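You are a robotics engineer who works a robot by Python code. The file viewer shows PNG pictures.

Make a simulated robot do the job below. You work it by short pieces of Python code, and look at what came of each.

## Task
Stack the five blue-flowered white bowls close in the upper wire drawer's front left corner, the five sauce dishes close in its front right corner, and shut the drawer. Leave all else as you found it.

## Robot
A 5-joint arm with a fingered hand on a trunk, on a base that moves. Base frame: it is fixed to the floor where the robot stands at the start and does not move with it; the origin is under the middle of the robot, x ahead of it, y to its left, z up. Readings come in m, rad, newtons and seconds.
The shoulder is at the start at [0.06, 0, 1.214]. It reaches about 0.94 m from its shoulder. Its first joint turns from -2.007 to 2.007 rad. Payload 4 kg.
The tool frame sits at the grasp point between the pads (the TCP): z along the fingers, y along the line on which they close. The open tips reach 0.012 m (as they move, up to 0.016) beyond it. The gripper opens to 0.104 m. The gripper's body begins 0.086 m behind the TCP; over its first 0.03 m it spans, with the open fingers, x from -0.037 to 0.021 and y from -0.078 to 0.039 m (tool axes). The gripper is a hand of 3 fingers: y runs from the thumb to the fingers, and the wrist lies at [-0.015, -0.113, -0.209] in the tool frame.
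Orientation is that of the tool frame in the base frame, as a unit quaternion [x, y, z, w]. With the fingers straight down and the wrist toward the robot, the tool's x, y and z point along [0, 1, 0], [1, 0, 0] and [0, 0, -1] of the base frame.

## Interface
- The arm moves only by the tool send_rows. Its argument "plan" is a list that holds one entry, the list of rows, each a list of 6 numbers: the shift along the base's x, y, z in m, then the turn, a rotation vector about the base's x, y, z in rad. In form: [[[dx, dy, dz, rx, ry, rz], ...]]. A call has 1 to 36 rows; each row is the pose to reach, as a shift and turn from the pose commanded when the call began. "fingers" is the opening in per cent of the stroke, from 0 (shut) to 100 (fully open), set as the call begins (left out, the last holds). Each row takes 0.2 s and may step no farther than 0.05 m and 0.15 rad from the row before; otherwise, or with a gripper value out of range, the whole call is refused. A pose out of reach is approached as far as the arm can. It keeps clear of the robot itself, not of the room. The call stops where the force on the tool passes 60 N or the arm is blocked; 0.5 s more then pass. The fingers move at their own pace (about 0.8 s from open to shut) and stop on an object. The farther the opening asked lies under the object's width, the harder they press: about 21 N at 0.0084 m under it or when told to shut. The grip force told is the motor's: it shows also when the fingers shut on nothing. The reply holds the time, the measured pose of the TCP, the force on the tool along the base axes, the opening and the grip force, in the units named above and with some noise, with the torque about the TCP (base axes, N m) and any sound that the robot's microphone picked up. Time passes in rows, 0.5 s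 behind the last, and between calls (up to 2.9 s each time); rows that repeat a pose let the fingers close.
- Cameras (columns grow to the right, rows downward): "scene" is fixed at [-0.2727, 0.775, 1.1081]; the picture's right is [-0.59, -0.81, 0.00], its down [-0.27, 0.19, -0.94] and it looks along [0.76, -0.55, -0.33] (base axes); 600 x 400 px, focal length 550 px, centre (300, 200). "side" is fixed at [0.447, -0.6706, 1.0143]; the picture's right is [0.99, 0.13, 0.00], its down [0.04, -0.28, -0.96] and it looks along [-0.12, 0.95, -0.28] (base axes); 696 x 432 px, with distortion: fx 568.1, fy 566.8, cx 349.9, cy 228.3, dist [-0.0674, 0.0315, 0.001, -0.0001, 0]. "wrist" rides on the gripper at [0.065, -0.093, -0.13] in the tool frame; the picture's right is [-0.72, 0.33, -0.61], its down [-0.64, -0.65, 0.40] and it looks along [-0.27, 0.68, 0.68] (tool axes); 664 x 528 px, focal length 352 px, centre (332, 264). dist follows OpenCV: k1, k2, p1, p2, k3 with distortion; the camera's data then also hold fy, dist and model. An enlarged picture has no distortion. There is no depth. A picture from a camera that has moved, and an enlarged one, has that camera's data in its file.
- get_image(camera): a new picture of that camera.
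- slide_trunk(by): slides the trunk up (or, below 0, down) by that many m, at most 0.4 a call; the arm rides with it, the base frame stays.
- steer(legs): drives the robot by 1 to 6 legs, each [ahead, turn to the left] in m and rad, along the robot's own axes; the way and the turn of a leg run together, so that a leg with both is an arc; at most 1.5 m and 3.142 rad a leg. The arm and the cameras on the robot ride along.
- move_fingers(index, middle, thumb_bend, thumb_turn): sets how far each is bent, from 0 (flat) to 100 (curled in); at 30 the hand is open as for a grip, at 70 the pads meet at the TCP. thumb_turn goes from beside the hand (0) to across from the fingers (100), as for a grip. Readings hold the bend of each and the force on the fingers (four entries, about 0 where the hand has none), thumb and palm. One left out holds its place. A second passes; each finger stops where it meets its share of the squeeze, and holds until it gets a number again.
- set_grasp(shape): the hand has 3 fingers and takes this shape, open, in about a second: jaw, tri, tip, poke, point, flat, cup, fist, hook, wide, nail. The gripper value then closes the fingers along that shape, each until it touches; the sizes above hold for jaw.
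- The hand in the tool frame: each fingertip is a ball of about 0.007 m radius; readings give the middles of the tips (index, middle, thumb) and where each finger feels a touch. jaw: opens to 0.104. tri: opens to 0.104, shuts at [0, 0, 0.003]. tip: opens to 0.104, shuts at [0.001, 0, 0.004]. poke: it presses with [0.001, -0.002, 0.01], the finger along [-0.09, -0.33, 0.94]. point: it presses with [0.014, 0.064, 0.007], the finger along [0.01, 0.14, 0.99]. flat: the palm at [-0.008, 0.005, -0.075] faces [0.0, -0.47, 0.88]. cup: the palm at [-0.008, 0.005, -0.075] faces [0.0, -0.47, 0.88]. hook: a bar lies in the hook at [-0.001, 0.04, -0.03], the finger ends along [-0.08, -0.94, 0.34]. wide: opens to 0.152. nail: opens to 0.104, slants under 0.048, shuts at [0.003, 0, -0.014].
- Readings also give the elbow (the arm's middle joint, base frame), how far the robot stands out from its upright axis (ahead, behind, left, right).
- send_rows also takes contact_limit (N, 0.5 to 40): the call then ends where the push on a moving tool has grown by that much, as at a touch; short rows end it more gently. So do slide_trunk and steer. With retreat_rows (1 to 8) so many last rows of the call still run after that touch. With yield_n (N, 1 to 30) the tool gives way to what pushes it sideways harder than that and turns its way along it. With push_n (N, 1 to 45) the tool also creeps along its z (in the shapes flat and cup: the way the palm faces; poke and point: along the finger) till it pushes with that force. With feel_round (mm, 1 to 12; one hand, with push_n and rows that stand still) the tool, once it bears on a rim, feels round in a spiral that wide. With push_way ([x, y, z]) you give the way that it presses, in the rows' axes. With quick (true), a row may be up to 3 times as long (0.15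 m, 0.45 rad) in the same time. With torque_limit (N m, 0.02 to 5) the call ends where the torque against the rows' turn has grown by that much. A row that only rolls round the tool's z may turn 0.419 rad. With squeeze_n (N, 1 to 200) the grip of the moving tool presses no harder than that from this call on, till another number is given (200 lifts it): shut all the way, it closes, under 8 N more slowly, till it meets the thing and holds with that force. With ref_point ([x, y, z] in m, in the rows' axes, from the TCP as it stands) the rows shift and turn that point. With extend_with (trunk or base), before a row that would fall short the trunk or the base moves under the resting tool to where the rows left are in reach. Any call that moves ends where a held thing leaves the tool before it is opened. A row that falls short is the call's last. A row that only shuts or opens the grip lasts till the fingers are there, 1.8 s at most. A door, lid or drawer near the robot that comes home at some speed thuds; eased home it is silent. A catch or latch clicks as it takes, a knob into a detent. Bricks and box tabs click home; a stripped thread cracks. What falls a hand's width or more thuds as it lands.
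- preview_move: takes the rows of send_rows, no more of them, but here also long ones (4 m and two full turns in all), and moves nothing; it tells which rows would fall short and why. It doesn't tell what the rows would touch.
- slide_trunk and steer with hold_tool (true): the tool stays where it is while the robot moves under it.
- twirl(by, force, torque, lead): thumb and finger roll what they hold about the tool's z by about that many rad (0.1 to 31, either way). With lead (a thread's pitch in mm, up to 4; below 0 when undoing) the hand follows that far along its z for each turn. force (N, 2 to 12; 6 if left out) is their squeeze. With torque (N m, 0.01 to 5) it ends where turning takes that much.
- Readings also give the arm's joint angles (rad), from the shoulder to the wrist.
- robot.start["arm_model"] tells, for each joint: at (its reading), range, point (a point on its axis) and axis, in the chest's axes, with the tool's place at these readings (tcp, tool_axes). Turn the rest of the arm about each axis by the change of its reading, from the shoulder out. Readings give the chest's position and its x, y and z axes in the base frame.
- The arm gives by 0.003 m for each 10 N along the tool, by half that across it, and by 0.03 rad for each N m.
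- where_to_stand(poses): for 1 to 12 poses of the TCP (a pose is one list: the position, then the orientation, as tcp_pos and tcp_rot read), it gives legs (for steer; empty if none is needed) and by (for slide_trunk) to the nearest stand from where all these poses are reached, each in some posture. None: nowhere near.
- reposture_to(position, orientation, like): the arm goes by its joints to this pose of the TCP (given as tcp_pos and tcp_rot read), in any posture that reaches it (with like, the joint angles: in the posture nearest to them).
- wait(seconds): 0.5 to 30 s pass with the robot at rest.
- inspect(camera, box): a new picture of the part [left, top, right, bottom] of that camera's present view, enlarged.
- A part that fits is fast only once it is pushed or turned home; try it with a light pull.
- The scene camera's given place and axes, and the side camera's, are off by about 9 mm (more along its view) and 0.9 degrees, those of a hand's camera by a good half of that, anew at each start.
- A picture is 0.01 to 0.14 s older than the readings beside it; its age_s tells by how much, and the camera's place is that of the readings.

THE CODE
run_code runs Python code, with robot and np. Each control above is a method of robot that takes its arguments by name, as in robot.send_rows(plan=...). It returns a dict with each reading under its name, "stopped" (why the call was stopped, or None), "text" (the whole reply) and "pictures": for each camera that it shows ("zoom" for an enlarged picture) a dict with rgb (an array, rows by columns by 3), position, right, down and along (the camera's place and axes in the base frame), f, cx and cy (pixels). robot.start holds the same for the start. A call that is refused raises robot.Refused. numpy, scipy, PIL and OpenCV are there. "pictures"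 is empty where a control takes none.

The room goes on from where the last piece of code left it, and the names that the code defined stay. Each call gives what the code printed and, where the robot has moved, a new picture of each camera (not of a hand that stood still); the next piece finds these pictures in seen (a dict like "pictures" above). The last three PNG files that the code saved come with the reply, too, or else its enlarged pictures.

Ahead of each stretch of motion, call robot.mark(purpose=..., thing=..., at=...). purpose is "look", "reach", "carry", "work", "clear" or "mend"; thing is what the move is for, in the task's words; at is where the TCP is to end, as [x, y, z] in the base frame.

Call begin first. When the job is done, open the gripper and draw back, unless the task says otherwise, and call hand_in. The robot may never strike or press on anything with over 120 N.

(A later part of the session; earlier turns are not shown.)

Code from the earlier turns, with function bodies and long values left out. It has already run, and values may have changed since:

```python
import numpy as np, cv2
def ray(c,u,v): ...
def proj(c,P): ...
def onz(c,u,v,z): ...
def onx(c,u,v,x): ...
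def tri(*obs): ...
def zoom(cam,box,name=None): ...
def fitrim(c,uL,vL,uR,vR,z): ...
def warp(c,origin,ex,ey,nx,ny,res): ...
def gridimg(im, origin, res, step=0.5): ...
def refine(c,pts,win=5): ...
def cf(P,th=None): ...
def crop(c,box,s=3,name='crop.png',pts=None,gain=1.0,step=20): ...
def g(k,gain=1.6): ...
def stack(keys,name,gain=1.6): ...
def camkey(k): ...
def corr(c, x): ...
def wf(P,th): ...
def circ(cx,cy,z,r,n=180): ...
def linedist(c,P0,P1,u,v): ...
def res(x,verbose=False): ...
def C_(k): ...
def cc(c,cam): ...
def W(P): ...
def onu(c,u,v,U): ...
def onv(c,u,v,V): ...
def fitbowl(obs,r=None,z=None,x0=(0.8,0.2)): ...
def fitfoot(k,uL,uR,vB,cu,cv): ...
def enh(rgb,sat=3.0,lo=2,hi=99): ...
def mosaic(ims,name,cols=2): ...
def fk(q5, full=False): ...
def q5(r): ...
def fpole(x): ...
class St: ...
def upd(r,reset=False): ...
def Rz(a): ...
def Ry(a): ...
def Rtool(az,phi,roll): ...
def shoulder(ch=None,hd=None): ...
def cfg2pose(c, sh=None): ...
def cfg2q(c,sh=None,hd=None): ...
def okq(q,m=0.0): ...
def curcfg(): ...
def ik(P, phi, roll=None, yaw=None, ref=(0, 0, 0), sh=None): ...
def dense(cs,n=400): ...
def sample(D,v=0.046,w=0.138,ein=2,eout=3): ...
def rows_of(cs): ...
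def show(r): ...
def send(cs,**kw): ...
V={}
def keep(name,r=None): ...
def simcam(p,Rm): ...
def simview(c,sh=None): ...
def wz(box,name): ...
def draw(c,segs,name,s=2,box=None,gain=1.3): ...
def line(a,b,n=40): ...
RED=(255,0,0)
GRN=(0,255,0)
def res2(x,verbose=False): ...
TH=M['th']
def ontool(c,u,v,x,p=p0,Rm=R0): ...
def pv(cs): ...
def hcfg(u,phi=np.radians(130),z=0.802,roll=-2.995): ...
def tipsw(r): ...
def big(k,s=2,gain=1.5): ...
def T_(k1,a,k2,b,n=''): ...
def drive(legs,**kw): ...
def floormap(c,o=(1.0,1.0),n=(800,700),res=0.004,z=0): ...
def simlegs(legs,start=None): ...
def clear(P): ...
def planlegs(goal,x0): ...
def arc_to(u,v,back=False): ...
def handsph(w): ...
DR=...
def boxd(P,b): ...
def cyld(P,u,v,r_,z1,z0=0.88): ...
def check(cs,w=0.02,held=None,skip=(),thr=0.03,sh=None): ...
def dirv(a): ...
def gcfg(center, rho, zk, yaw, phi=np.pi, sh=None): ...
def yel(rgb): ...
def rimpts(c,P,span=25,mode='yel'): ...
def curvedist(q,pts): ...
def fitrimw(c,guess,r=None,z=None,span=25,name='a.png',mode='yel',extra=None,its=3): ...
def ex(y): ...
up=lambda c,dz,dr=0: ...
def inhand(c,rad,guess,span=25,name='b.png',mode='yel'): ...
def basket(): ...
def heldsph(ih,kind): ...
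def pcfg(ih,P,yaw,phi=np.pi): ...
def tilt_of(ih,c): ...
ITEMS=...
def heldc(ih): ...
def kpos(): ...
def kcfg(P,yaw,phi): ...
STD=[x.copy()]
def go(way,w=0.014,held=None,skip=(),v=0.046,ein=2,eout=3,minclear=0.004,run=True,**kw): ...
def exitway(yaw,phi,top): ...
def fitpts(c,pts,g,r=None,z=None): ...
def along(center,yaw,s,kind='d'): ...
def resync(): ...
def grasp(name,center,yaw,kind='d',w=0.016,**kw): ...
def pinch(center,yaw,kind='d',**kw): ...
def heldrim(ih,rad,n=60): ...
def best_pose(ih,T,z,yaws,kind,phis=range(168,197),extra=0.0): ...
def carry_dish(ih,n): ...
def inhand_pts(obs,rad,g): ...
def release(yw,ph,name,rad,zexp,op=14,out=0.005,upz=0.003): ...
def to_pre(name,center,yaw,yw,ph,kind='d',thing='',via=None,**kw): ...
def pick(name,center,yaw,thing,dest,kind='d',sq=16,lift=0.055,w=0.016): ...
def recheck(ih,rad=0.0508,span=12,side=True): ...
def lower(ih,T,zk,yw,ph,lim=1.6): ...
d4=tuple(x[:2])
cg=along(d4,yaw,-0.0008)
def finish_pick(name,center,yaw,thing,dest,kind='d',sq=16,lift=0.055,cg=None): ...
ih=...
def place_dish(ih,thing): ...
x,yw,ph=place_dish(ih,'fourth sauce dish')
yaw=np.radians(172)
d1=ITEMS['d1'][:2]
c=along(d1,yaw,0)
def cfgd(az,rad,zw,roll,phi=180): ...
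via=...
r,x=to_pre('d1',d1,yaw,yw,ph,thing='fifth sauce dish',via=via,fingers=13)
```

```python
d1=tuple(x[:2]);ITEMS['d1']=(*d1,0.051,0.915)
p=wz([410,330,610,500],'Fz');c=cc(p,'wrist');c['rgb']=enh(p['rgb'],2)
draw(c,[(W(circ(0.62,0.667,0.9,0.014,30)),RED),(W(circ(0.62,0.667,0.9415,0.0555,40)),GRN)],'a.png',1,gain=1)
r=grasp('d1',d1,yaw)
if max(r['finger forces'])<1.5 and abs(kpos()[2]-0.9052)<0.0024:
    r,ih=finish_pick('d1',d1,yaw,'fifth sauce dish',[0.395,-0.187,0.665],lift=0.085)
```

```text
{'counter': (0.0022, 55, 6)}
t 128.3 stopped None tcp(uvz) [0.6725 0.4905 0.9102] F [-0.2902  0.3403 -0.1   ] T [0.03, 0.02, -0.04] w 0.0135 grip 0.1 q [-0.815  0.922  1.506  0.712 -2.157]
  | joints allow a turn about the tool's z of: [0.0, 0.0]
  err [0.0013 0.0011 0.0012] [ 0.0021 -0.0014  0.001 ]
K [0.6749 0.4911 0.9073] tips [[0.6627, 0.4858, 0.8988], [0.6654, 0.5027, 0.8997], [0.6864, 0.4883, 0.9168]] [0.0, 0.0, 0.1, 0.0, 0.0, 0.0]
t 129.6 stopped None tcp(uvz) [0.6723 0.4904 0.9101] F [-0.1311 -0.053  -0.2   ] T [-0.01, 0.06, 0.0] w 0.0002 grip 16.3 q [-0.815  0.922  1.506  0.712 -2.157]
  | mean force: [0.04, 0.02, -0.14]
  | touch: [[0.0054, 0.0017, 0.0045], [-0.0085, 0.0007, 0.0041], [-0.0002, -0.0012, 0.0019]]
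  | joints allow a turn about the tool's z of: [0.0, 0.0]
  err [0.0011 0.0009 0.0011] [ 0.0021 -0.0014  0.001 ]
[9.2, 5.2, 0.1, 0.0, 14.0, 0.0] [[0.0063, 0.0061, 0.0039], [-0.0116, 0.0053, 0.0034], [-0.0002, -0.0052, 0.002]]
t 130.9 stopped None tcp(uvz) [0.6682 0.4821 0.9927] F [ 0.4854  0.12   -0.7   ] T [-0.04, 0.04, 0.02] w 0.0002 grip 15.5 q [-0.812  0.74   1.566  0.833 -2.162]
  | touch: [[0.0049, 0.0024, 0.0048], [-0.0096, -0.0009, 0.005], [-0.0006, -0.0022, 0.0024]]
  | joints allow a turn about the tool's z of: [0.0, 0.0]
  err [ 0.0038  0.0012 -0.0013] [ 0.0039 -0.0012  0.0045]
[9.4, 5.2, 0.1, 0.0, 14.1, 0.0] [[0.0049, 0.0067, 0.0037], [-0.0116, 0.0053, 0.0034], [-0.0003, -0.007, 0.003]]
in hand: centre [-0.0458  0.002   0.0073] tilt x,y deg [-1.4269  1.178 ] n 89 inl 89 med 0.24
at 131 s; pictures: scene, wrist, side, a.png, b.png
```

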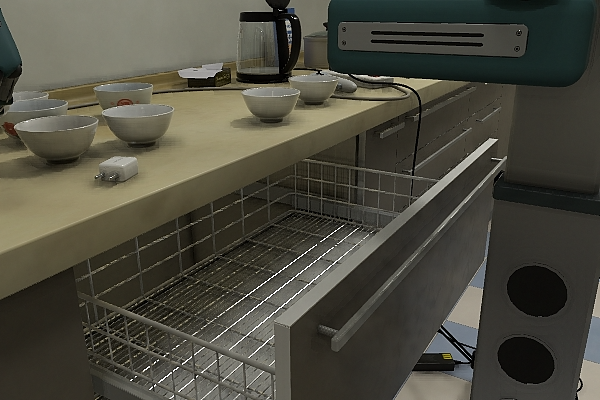

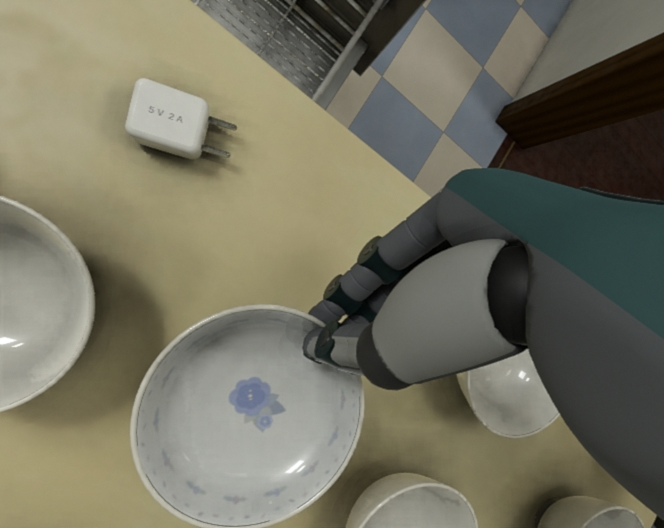

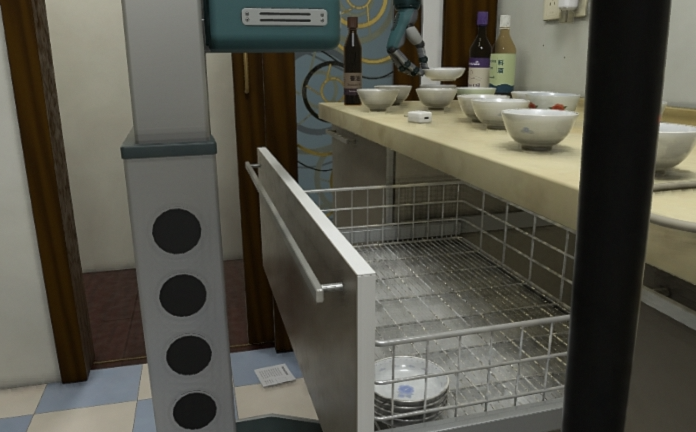

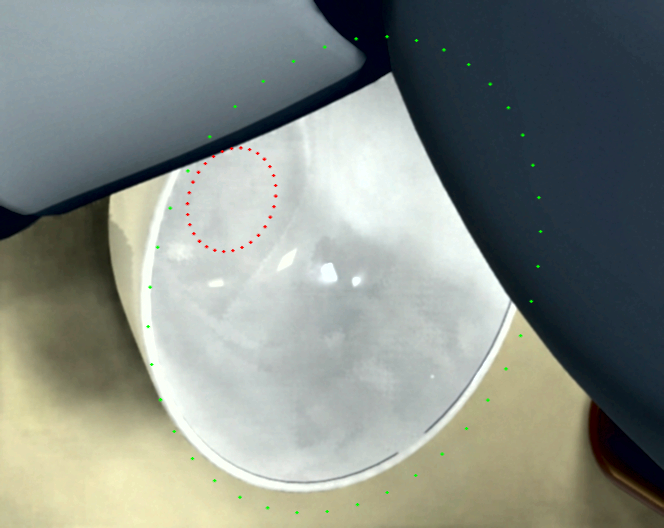

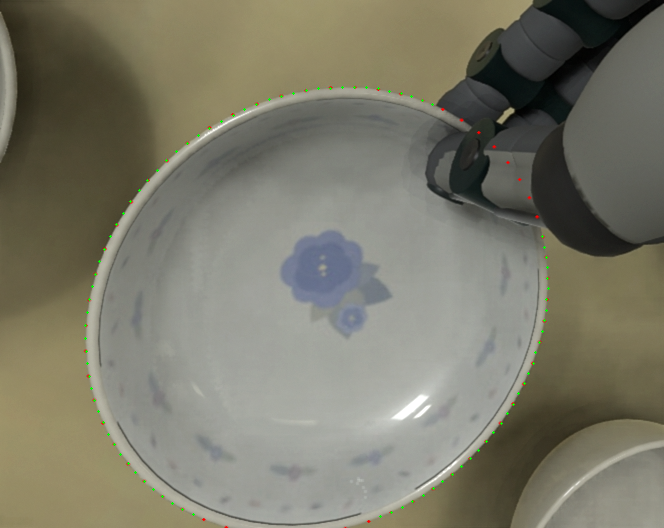

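```python
keep('hd1');ims=[]
for box,cen in [([0,190,240,420],(0.748,0.337)),([335,430,495,528],(0.778,0.649)),([520,450,664,528],(0.722,0.839))]:
    p=wz(box,'t');c=cc(p,'wrist');c['rgb']=enh(p['rgb'],2)
    ims.append(draw(c,[(W(circ(*cen,0.9,0.014,30)),RED),(W(circ(*cen,0.9415,0.0555,40)),GRN)],None,1,gain=1))
mosaic(ims,'a.png')
```

```text
at 131 s; pictures: a.png
```

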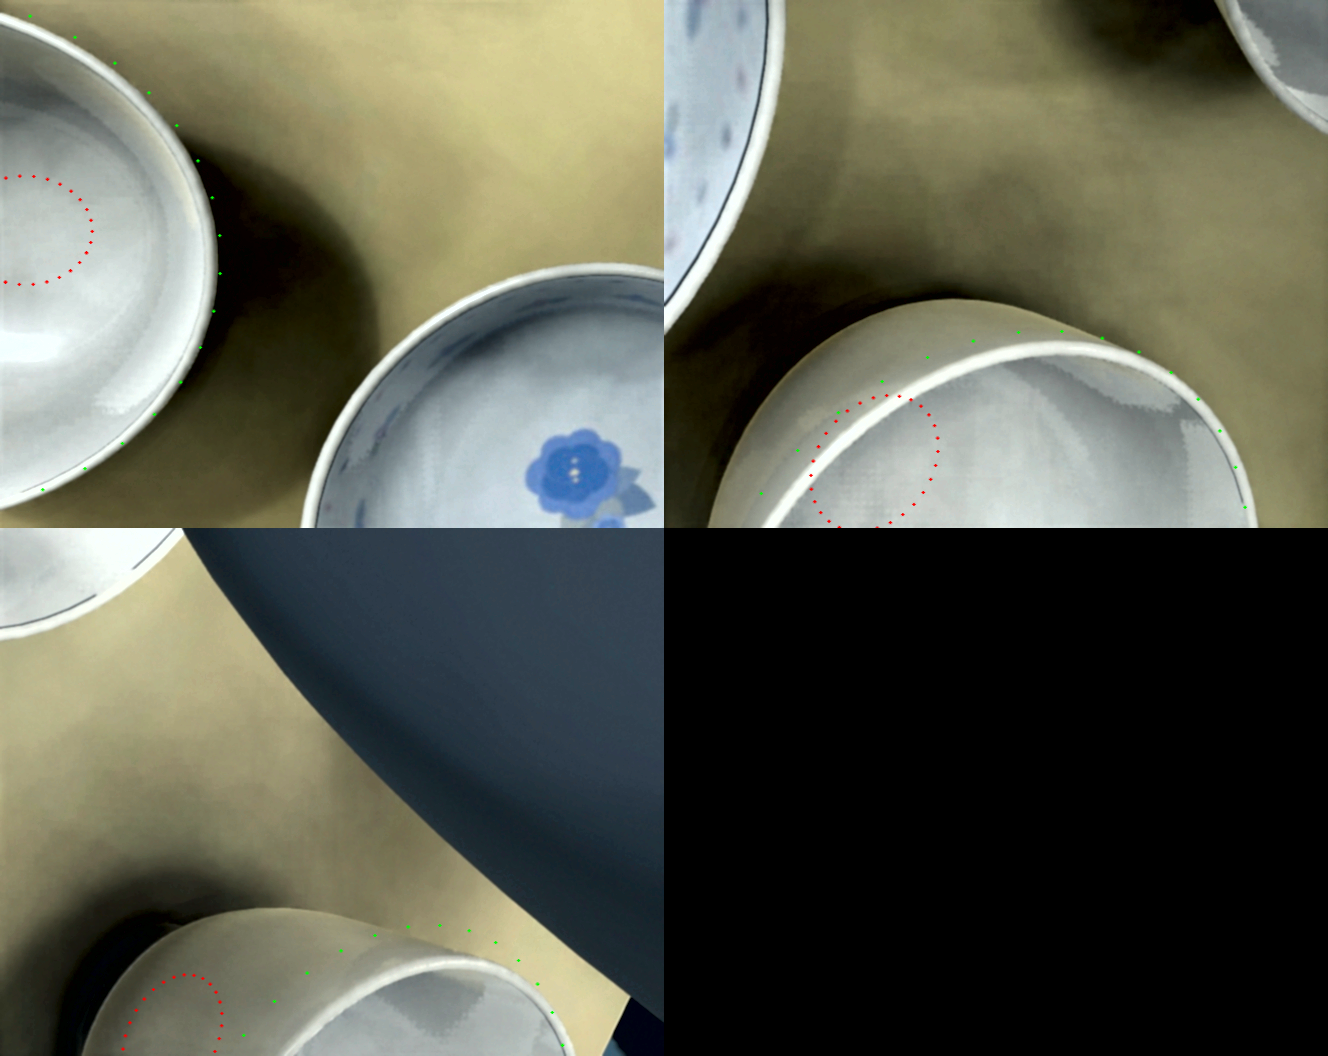

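```python
def carry_dish(ih,n):
    T=STD[-1][:2];ztop=STD[-1][3]
    yw,ph=best_pose(ih,T,ztop+0.012,range(50,68,2),'d')
    ce=pcfg(ih,[0.378,-0.219,0.77],yw,ph);ro=np.degrees(ce[4]);c0=curcfg()
    way=[c0,cfgd(28,0.45,1.26,-123),cfgd(0,0.365,1.265,0.5*(-123+ro)),cfgd(-36,0.315,1.235,ro),pcfg(ih,[0.39,-0.212,0.89],yw+0.03,np.pi*.3+ph*.7),ce,pcfg(ih,[*T,ztop+0.036],yw,ph)]
    resync();r=go(way,0.0,heldsph(ih,'d'),v=0.044)
    return r,yw,ph
x,yw,ph=place_dish(ih,'fifth sauce dish')
```

```text
best yaw, phi, tilt (64, 182, np.float64(0.23957779615002947))
rows 26 ok True {'front': (0.0101, 99, 33), 'right': (0.0085, 99, 39), 'panel': (0.0253, 99, 33)}
t 136.5 stopped None tcp(uvz) [ 0.3866 -0.1861  0.687 ] F [ 0.1031  0.4994 -1.2   ] T [0.07, 0.0, 0.0] w 0.0002 grip 16.1 q [ 1.089  1.272  2.065 -0.161 -2.171]
  | touch: [[0.0051, 0.0011, 0.0038], [-0.0092, 0.0001, 0.0053], [0.001, -0.0025, 0.0022]]
  | joints allow a turn about the tool's z of: [0.0, 0.0]
  err [-0.003  -0.0026  0.0019] [ 0.0011  0.0007 -0.0055]
in hand: centre [-0.0468  0.0036  0.0069] tilt x,y deg [-13.6854   4.1275] n 58 inl 43 med 0.61
[ 0.3626 -0.229   0.69  ] (np.float64(12.429219651769545), array([-0.1639,  0.1396,  0.9766])) [8.9, 6.1, 0.0, 0.0, 14.2, 0.0] [[0.0049, 0.0067, 0.0037], [-0.0101, 0.0054, 0.0039], [-0.0003, -0.007, 0.003]]
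CHECK in-hand pose
at 136 s; pictures: scene, wrist, side, b.png
```

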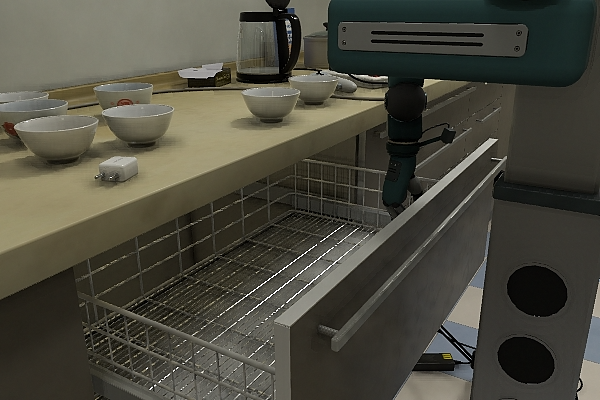

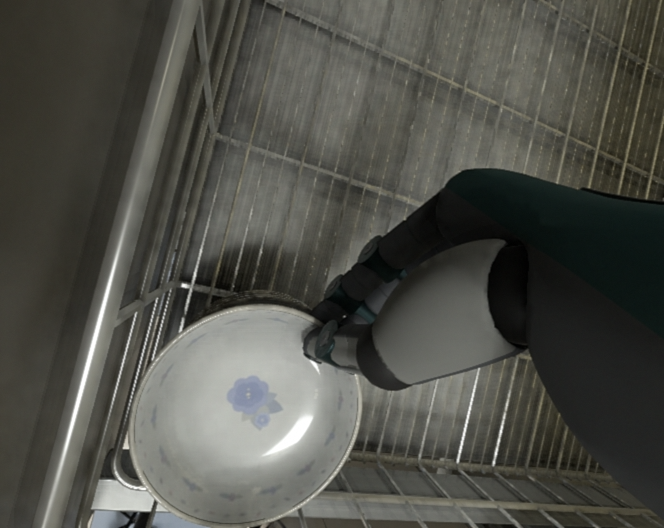

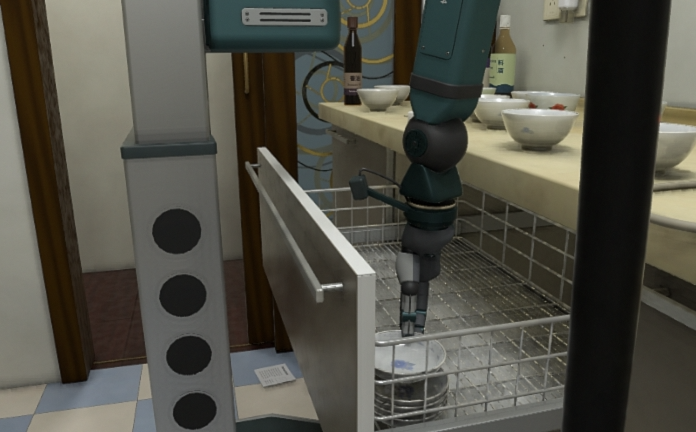

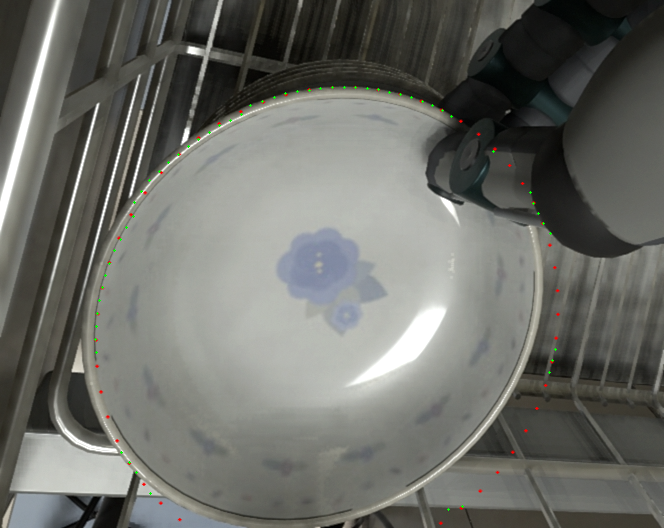

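```python
p=zoom('side',[350,310,500,432],'sdq')
ih=inhand_pts([(cc(V['qz'],'wrist'),[(345,87),(250,104),(160,168),(105,240),(82,335),(100,425),(170,500),(420,492),(505,410),(543,290)],1)],0.0508,ih)
draw(C_('sdq'),[(heldrim(ih,0.0508),RED)],'c.png',1);print(heldc(ih),tilt_of(ih,curcfg()))
if tilt_of(ih,curcfg())[0]<8:
    T=STD[-1][:2];ztop=STD[-1][3]
    r=lower(ih,T,ztop+0.008,yw,ph)
    if kpos()[2]<ztop+0.016:
        r=release(yw,ph,'fifth sauce dish',0.0508,0)
        x=fitrimw(cc(V['sz'],'wrist'),[*T,0.0508,ztop+0.009],r=0.0508,span=10,mode='lum',name='a.png')
        p=zoom('side',[350,320,490,432],'sdq');draw(C_('sdq'),[(W(circ(x[0],x[1],x[3],x[2],60)),RED)],'b.png',1)
```

```text
[-0.047   0.0045  0.0059] [-0.825   1.1448] [-0.1 -1.6  2.5 -0.5 -0.3 -1.2  1.3 -0.1 -1.   0.9]
[ 0.3617 -0.2287  0.6891] (np.float64(0.8024288376960517), array([ 0.0128, -0.0057,  0.9999]))
t 138.1 stopped None tcp(uvz) [ 0.3942 -0.1857  0.665 ] F [-0.9678 -1.0016  0.    ] T [0.04, 0.01, 0.02] w 0.0002 grip 15.5 q [ 1.066  1.34   1.998 -0.161 -2.159]
  | touch: [[0.005, 0.001, 0.0032], [-0.0095, 0.0001, 0.0048], [-0.0002, -0.0018, 0.0018]]
  | joints allow a turn about the tool's z of: [0.0, 0.0]
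  err [ 0.0012 -0.0003  0.0015] [0.0015 0.0016 0.0046]
K [ 0.3941 -0.1881  0.662 ] held [ 0.3697 -0.2286  0.6671] [8.9, 6.1, 0.1, 0.0, 14.2, 0.1]
t 139.0 stopped None tcp(uvz) [ 0.3968 -0.1806  0.6673] F [ 0.6054 -0.3653  0.    ] T [-0.02, 0.0, -0.03] w 0.0158 grip 0.0 q [ 1.052  1.332  2.021 -0.183 -2.135]
  | joints allow a turn about the tool's z of: [0.0, 0.0]
  err [ 0.0001  0.0007 -0.0007] [-0.0028 -0.0054 -0.0036]
[0.0, 0.0, 0.0, 0.1, 0.0, 0.1] [ 0.3966 -0.183   0.6643]
rim [ 0.3686 -0.2285  0.0508  0.6601] n 96 inl 72 med 0.55
at 139 s; pictures: scene, wrist, side, c.png, a.png, b.png
```

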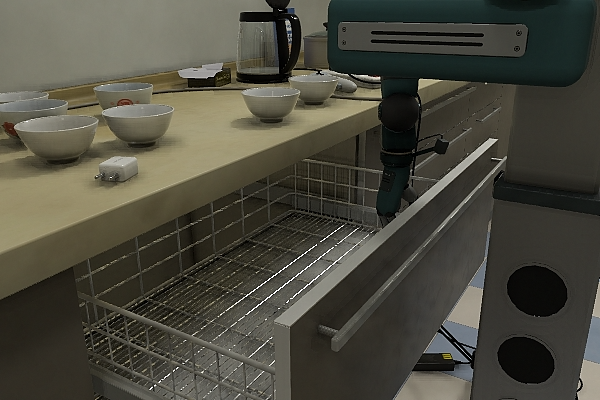

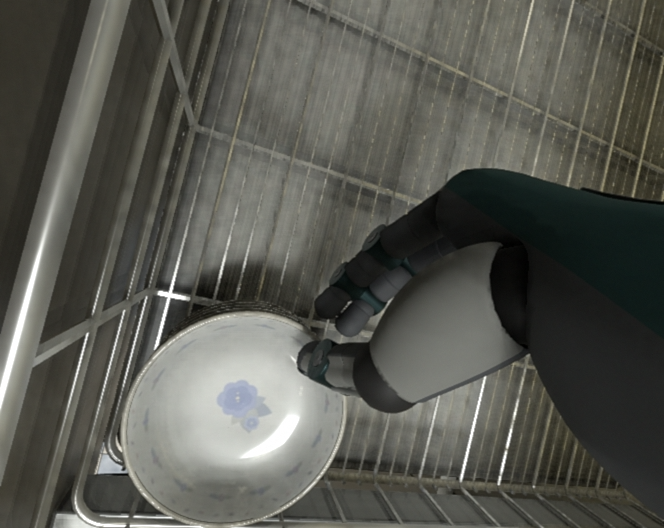

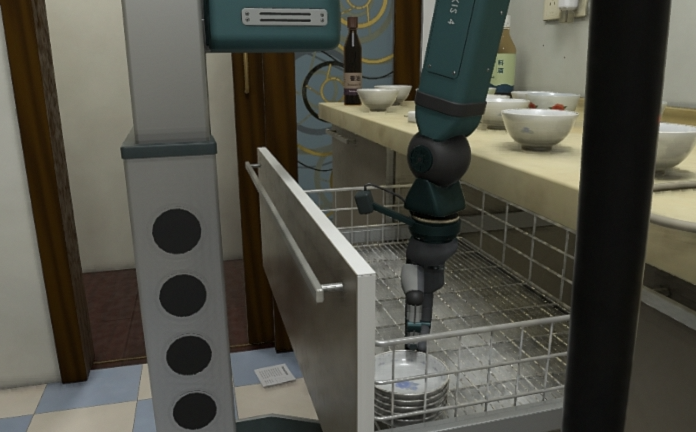

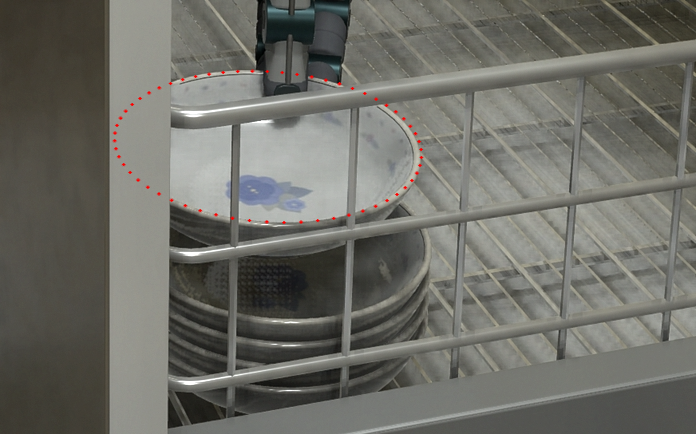

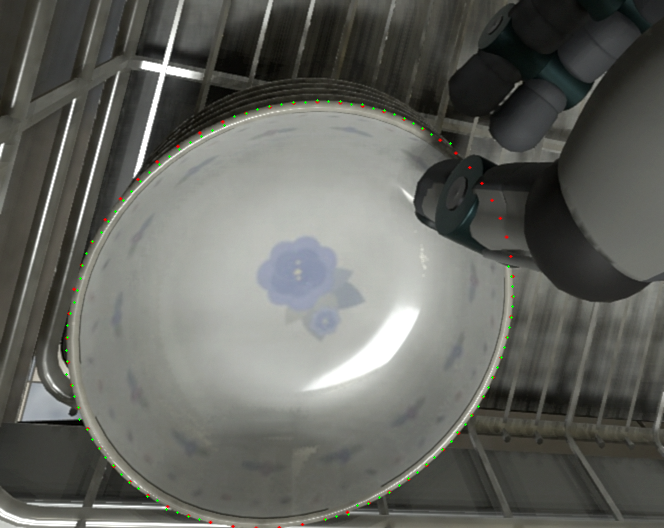

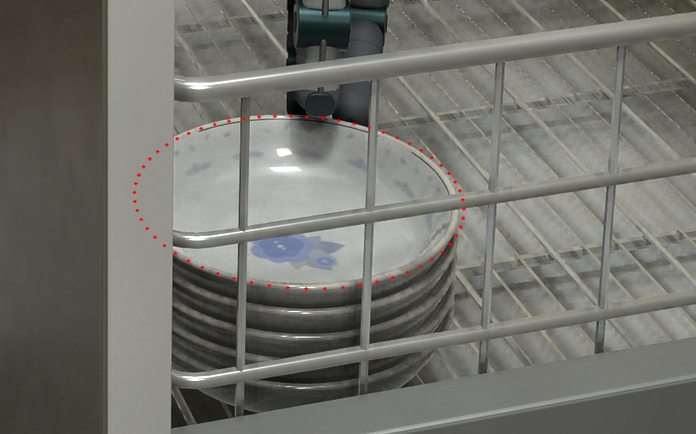

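```python
STD.append(np.array([0.3686,-0.2283,0.0508,0.661]))
RHO_B=0.050;ZK_B=0.9315;TILT_B=np.radians(22)
ITEMS['mixer']=(0.76,-0.40,0.06,0.94);ITEMS['kettle']=(0.95,-0.48,0.10,1.12)
Dc=ITEMS['D'][:2];yaw=np.radians(25);c=along(Dc,yaw,0,'b');print(c,cfg2q(c),check([c],0.022,skip=('D',),thr=0.05))
via=[kcfg([0.42,-0.17,0.88],np.radians(56),np.pi),kcfg([0.50,-0.18,0.99],np.radians(44),np.pi),kcfg([0.63,-0.195,1.01],np.radians(31),np.pi)]
r,x=to_pre('D',Dc,yaw,yw,ph,kind='b',thing='first blue-flowered bowl',via=via,fingers=20)
```

```text
[-0.1818  0.5666  1.1698  3.1416 -1.0192] [ 0.6121  0.9044  1.4543  0.7829 -1.0192] {'counter': (0.0259, 0, 6)}
rows 16 ok True {'panel': (0.029, 0, 23)}
t 142.8 stopped None tcp(uvz) [ 0.7348 -0.2039  1.0037] F [-0.8676  0.2593 -0.3   ] T [0.03, -0.01, -0.03] w 0.0215 grip 0.1 q [ 0.565  0.834  1.356  0.962 -0.972]
  | joints allow a turn about the tool's z of: [0.0, 0.0]
  err [-0.0006 -0.0011 -0.0008] [ 0.0017  0.0086 -0.0007]
rim [ 0.661  -0.2418  0.0555  0.9413] n 113 inl 113 med 0.25
at 143 s; pictures: scene, wrist, side, a.png
```

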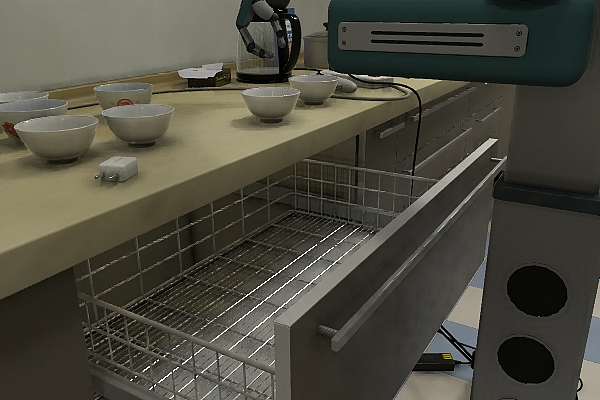

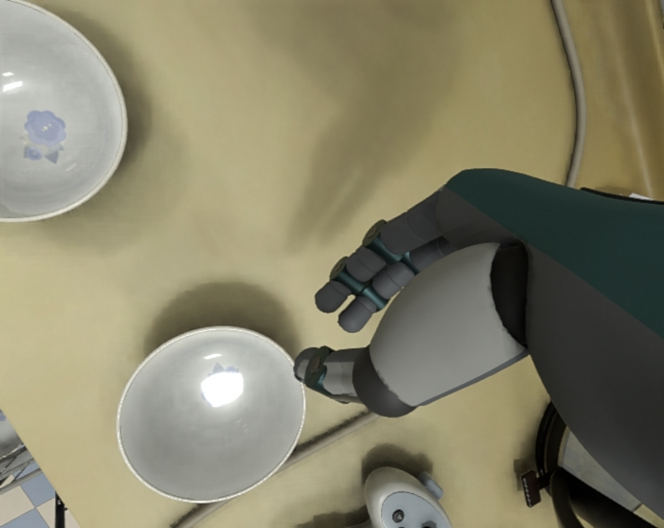

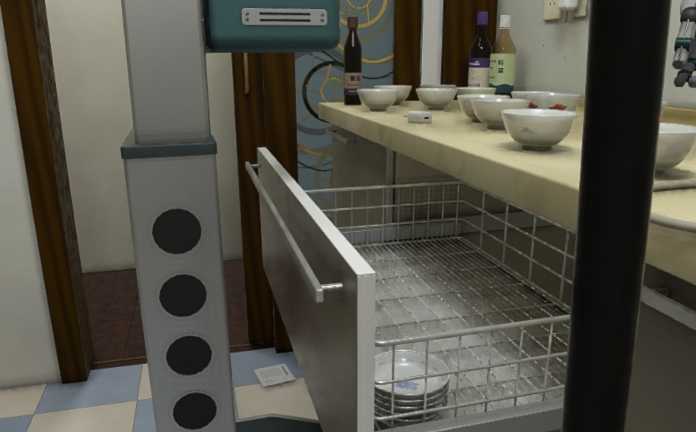

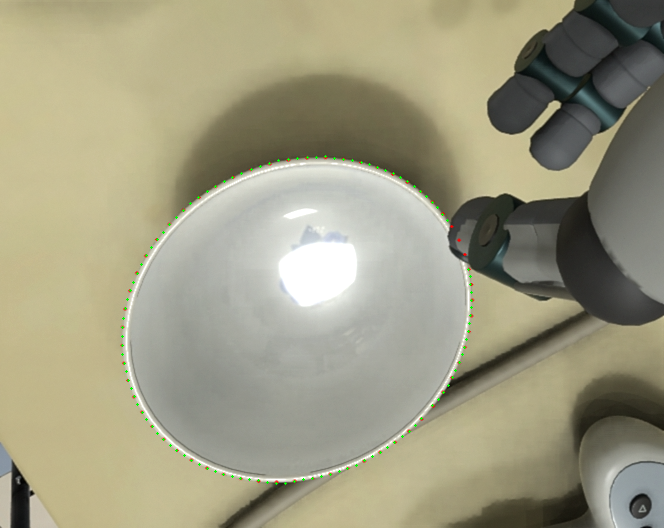

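```python
Dc=tuple(x[:2]);ITEMS['D']=(*Dc,0.056,0.943)
r=grasp('D',Dc,yaw,'b',w=0.022)
if max(r['finger forces'])<1.5 and abs(kpos()[2]-ZK_B)<0.003:
    r,ih=finish_pick('D',Dc,yaw,'first blue-flowered bowl',[0.41,0.32,0.647],kind='b',sq=19,lift=0.035)
    p=zoom('scene',[270,40,380,115],'sct');draw(C_('sct'),[(heldrim(ih,0.0555),RED)],'a.png',1.5,gain=1.6)
```

```text
{'counter': (0.0259, 55, 6)}
t 144.3 stopped None tcp(uvz) [ 0.7077 -0.2171  0.9359] F [-0.1701 -0.1451 -0.1   ] T [-0.01, -0.01, -0.03] w 0.0215 grip 0.1 q [ 0.611  0.906  1.442  0.796 -1.019]
  | joints allow a turn about the tool's z of: [0.0, 0.0]
  err [-0.0009  0.0015  0.0014] [ 0.0001  0.0045 -0.0013]
K [ 0.7061 -0.219   0.9329] tips [[0.7152, -0.2071, 0.9222], [0.7217, -0.2236, 0.9228], [0.6932, -0.2241, 0.9443]] [0.1, 0.0, 0.1, 0.0, 0.0, 0.0]
t 146.3 stopped None tcp(uvz) [ 0.7083 -0.2179  0.9354] F [ 0.3321 -1.0098  1.1   ] T [0.06, -0.04, -0.01] w 0.0011 grip 19.1 q [ 0.611  0.906  1.443  0.792 -1.019]
  | mean force: [0.16, -0.15, 0.13]
  | touch: [[0.0053, 0.0012, 0.0046], [-0.0084, 0.0016, 0.006], [0.0014, -0.0021, 0.0011]]
  | joints allow a turn about the tool's z of: [0.0, 0.0]
  err [0.     0.001  0.0009] [ 0.0012  0.002  -0.0009]
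[10.6, 5.7, 0.1, 0.1, 15.2, 0.0] [[0.0057, 0.0056, 0.0032], [-0.0093, 0.0063, 0.0029], [-0.0003, -0.0069, 0.0017]]
t 147.6 stopped None tcp(uvz) [ 0.6982 -0.2114  0.9699] F [ 0.1171  0.2762 -1.1   ] T [0.06, -0.04, 0.05] w 0.001 grip 18.9 q [ 0.611  0.813  1.506  0.822 -1.019]
  | touch: [[0.0049, 0.0019, 0.0055], [-0.0082, 0.0009, 0.006], [0.0007, -0.002, 0.0009]]
  | joints allow a turn about the tool's z of: [0.0, 0.0]
  err [-0.0021  0.0013  0.0004] [0.0007 0.0009 0.0014]
[10.3, 5.9, 0.0, 0.0, 15.1, 0.0] [[0.0057, 0.0056, 0.0032], [-0.0093, 0.0063, 0.0029], [-0.0003, -0.0069, 0.0017]]
in hand: centre [-0.0498 -0.001   0.0088] tilt x,y deg [0.1519 0.9603] n 73 inl 72 med 0.23
at 148 s; pictures: scene, wrist, side, b.png, a.png
```

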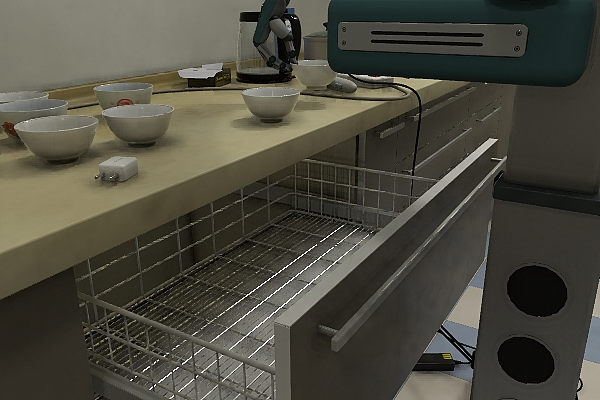

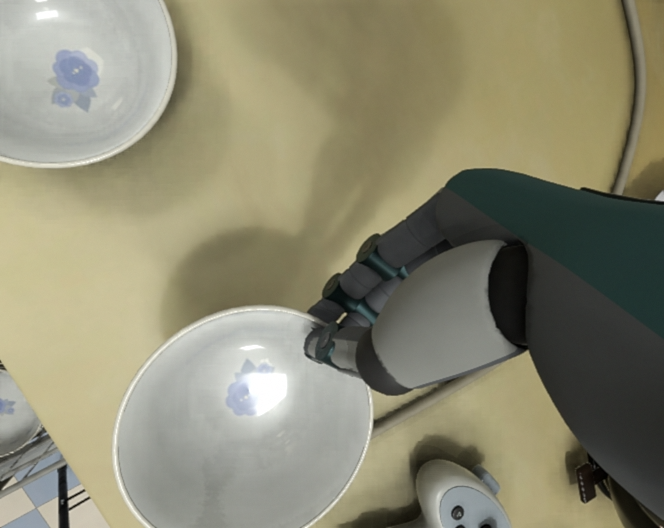

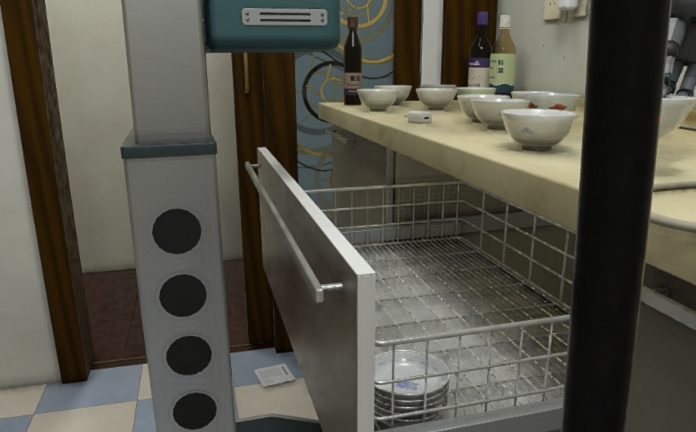

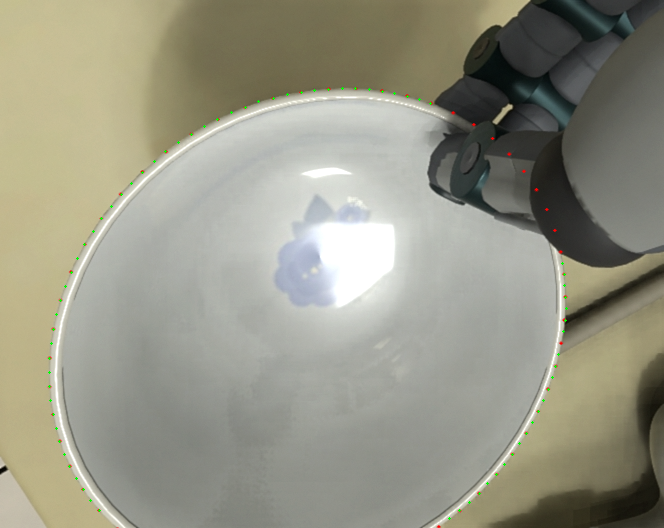

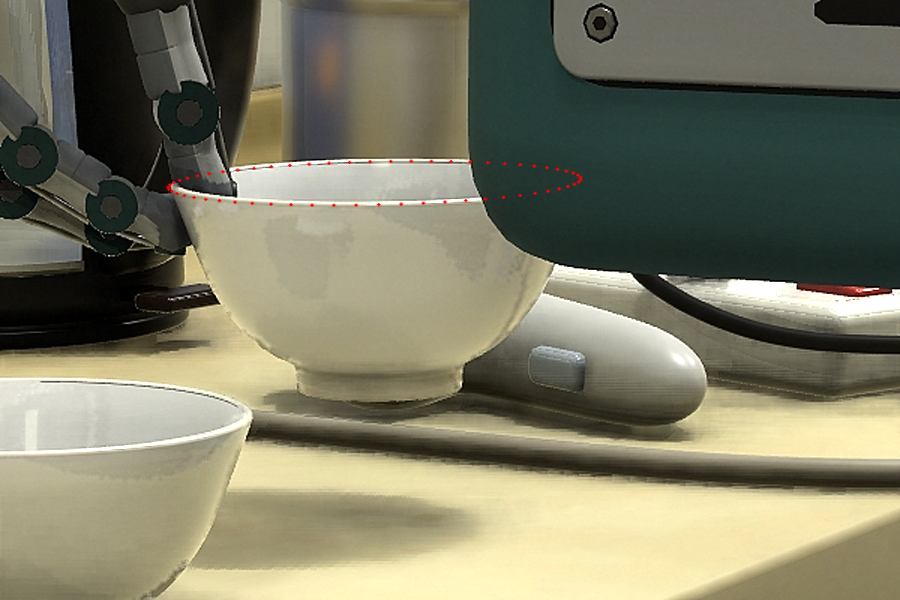

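```python
DR['chest']=(-0.05,0.368,-0.068,0.26,1.03,1.14)
TB=np.array([0.374,0.352]);STB=[]
def carry_bowl(ih,mids,run=True):
    T=STB[-1][:2] if STB else TB;zs=STB[-1][3] if STB else 0.6535-0.012
    yw,ph=best_pose(ih,T,zs+0.02,range(-56,-30,2),'b')
    zh=zs+0.012+0.032
    way=[curcfg()]+mids+[pcfg(ih,[0.405,0.352,0.935],yw+0.03,np.pi*.4+ph*.6),pcfg(ih,[0.385,0.343,0.81],yw,ph),pcfg(ih,[*T,zh],yw,ph)]
    resync();r=go(way,0.0,heldsph(ih,'b'),v=0.042,run=run,ein=3)
    return r,yw,ph
mids=[cfgd(-27,0.48,1.252,-32),cfgd(0,0.375,1.255,22),cfgd(34,0.315,1.24,72)]
cs,yw,ph=carry_bowl(ih,mids,run=False)
if cs is not None:
    t=robot.preview_move(plan=[rows_of(cs)])['text'];print(t);print(np.array([cfg2q(c) for c in cs[-12:]]))
```

```text
best yaw, phi, tilt (-44, 180, np.float64(0.9722170206251805))
rows 25 ok True {'C': (0.0255, 14, 99), 'chest': (0.0197, 91, 22), 'left': (0.0091, 99, 34), 'front': (0.0106, 99, 40), 'panel': (0.0258, 99, 40)}
every row is in reach
fingertips at the last pose, as now bent (base frame): [[0.262, 0.458, 0.675], [0.257, 0.443, 0.674], [0.251, 0.456, 0.683]]
[[-0.4379  0.2518  2.3632  0.5266  1.0788]
 [-0.5578  0.2368  2.4144  0.4904  1.2476]
 [-0.6548  0.2643  2.4825  0.3948  1.3821]
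 [-0.7245  0.345   2.5393  0.2572  1.4782]
 [-0.7583  0.4765  2.564   0.101   1.5314]
 [-0.769   0.6349  2.5546 -0.048   1.5537]
 [-0.7766  0.7994  2.5155 -0.1733  1.5693]
 [-0.7886  0.9573  2.4468 -0.2625  1.5874]
 [-0.8059  1.1037  2.3607 -0.3228  1.6072]
 [-0.8233  1.2209  2.2779 -0.3572  1.6237]
 [-0.8361  1.2954  2.2184 -0.3723  1.6345]
 [-0.8427  1.3318  2.1874 -0.3776  1.6398]]
at 148 s; pictures: scene, wrist, side
```

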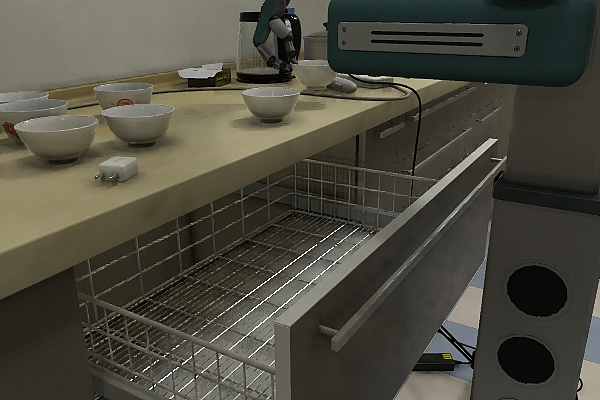

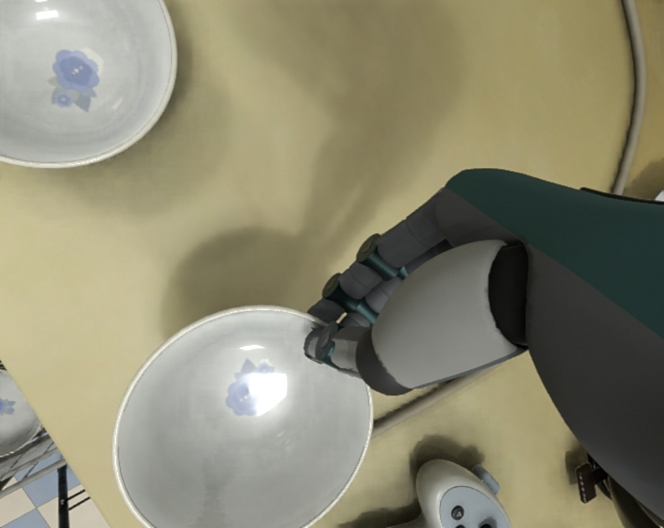

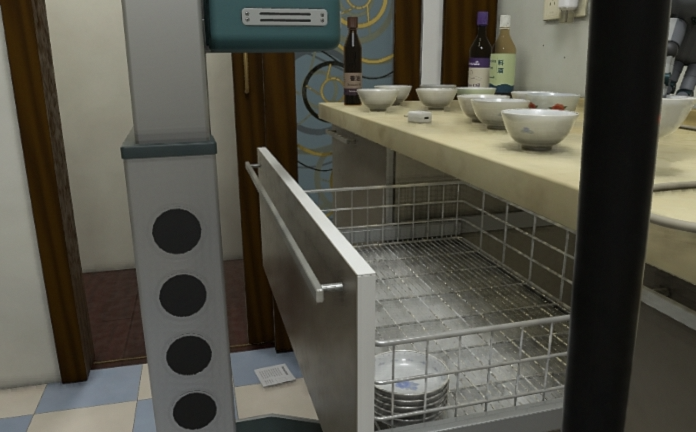

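```python
def carry_bowl(ih,mids,run=True):
    T=STB[-1][:2] if STB else TB;zs=STB[-1][3] if STB else 0.6535-0.012
    yw,ph=best_pose(ih,T,zs+0.02,range(-46,-30,2),'b',phis=range(176,190))
    zh=zs+0.012+0.032
    way=[curcfg()]+mids+[pcfg(ih,[0.408,0.362,0.935],yw+0.03,np.pi*.4+ph*.6),pcfg(ih,[0.386,0.345,0.81],yw,ph),pcfg(ih,[*T,zh],yw,ph)]
    resync();r=go(way,0.0,heldsph(ih,'b'),v=0.042,run=run,ein=3)
    return r,yw,ph
mids=[cfgd(-27,0.48,1.252,-32),cfgd(0,0.375,1.255,22),cfgd(34,0.325,1.24,68)]
r,yw,ph=carry_bowl(ih,mids)
if r:
    keep('qb1',r);ih2=recheck(ih,0.0555,span=8,side=False);draw(cc(V['qb1'],'wrist'),basket(),'a.png',2,gain=1.2)
    p=zoom('scene',[130,260,330,400],'sct');draw(C_('sct'),[(heldrim(ih,0.0555),RED)],'c.png',1.5,gain=1.6)
```

```text
best yaw, phi, tilt (-38, 180, np.float64(0.9722170206251805))
rows 25 ok True {'C': (0.0255, 14, 99), 'counter': (0.0246, 85, 11), 'chest': (0.0291, 90, 22), 'left': (0.0095, 99, 34), 'front': (0.0111, 99, 40), 'panel': (0.0263, 99, 40)}
t 153.2 stopped None tcp(uvz) [0.4184 0.3229 0.6788] F [ 0.7225 -0.0891 -0.8   ] T [0.01, -0.11, -0.02] w 0.0 grip 18.7 q [-0.833  1.319  2.162 -0.333  1.525]
  | touch: [[0.006, 0.0018, 0.0057], [-0.0082, 0.001, 0.0062], [0.0015, -0.0019, 0.0017]]
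  | joints allow a turn about the tool's z of: [0.175, 0.0]
  err [ 0.0015  0.0021 -0.0008] [-0.0053 -0.0003 -0.0039]
in hand: centre [-0.0497  0.0008  0.0092] tilt x,y deg [-1.463   0.1236] n 85 inl 80 med 0.48
[0.3775 0.3549 0.685 ] (np.float64(1.8350889948063487), array([0.0216, 0.0237, 0.9995])) [11.4, 5.3, 0.1, 0.0, 15.9, 0.1] [[0.0057, 0.0056, 0.0032], [-0.0103, 0.0049, 0.0025], [0.0008, -0.0057, 0.0027]]
at 153 s; pictures: scene, wrist, side, b.png, a.png, c.png
```

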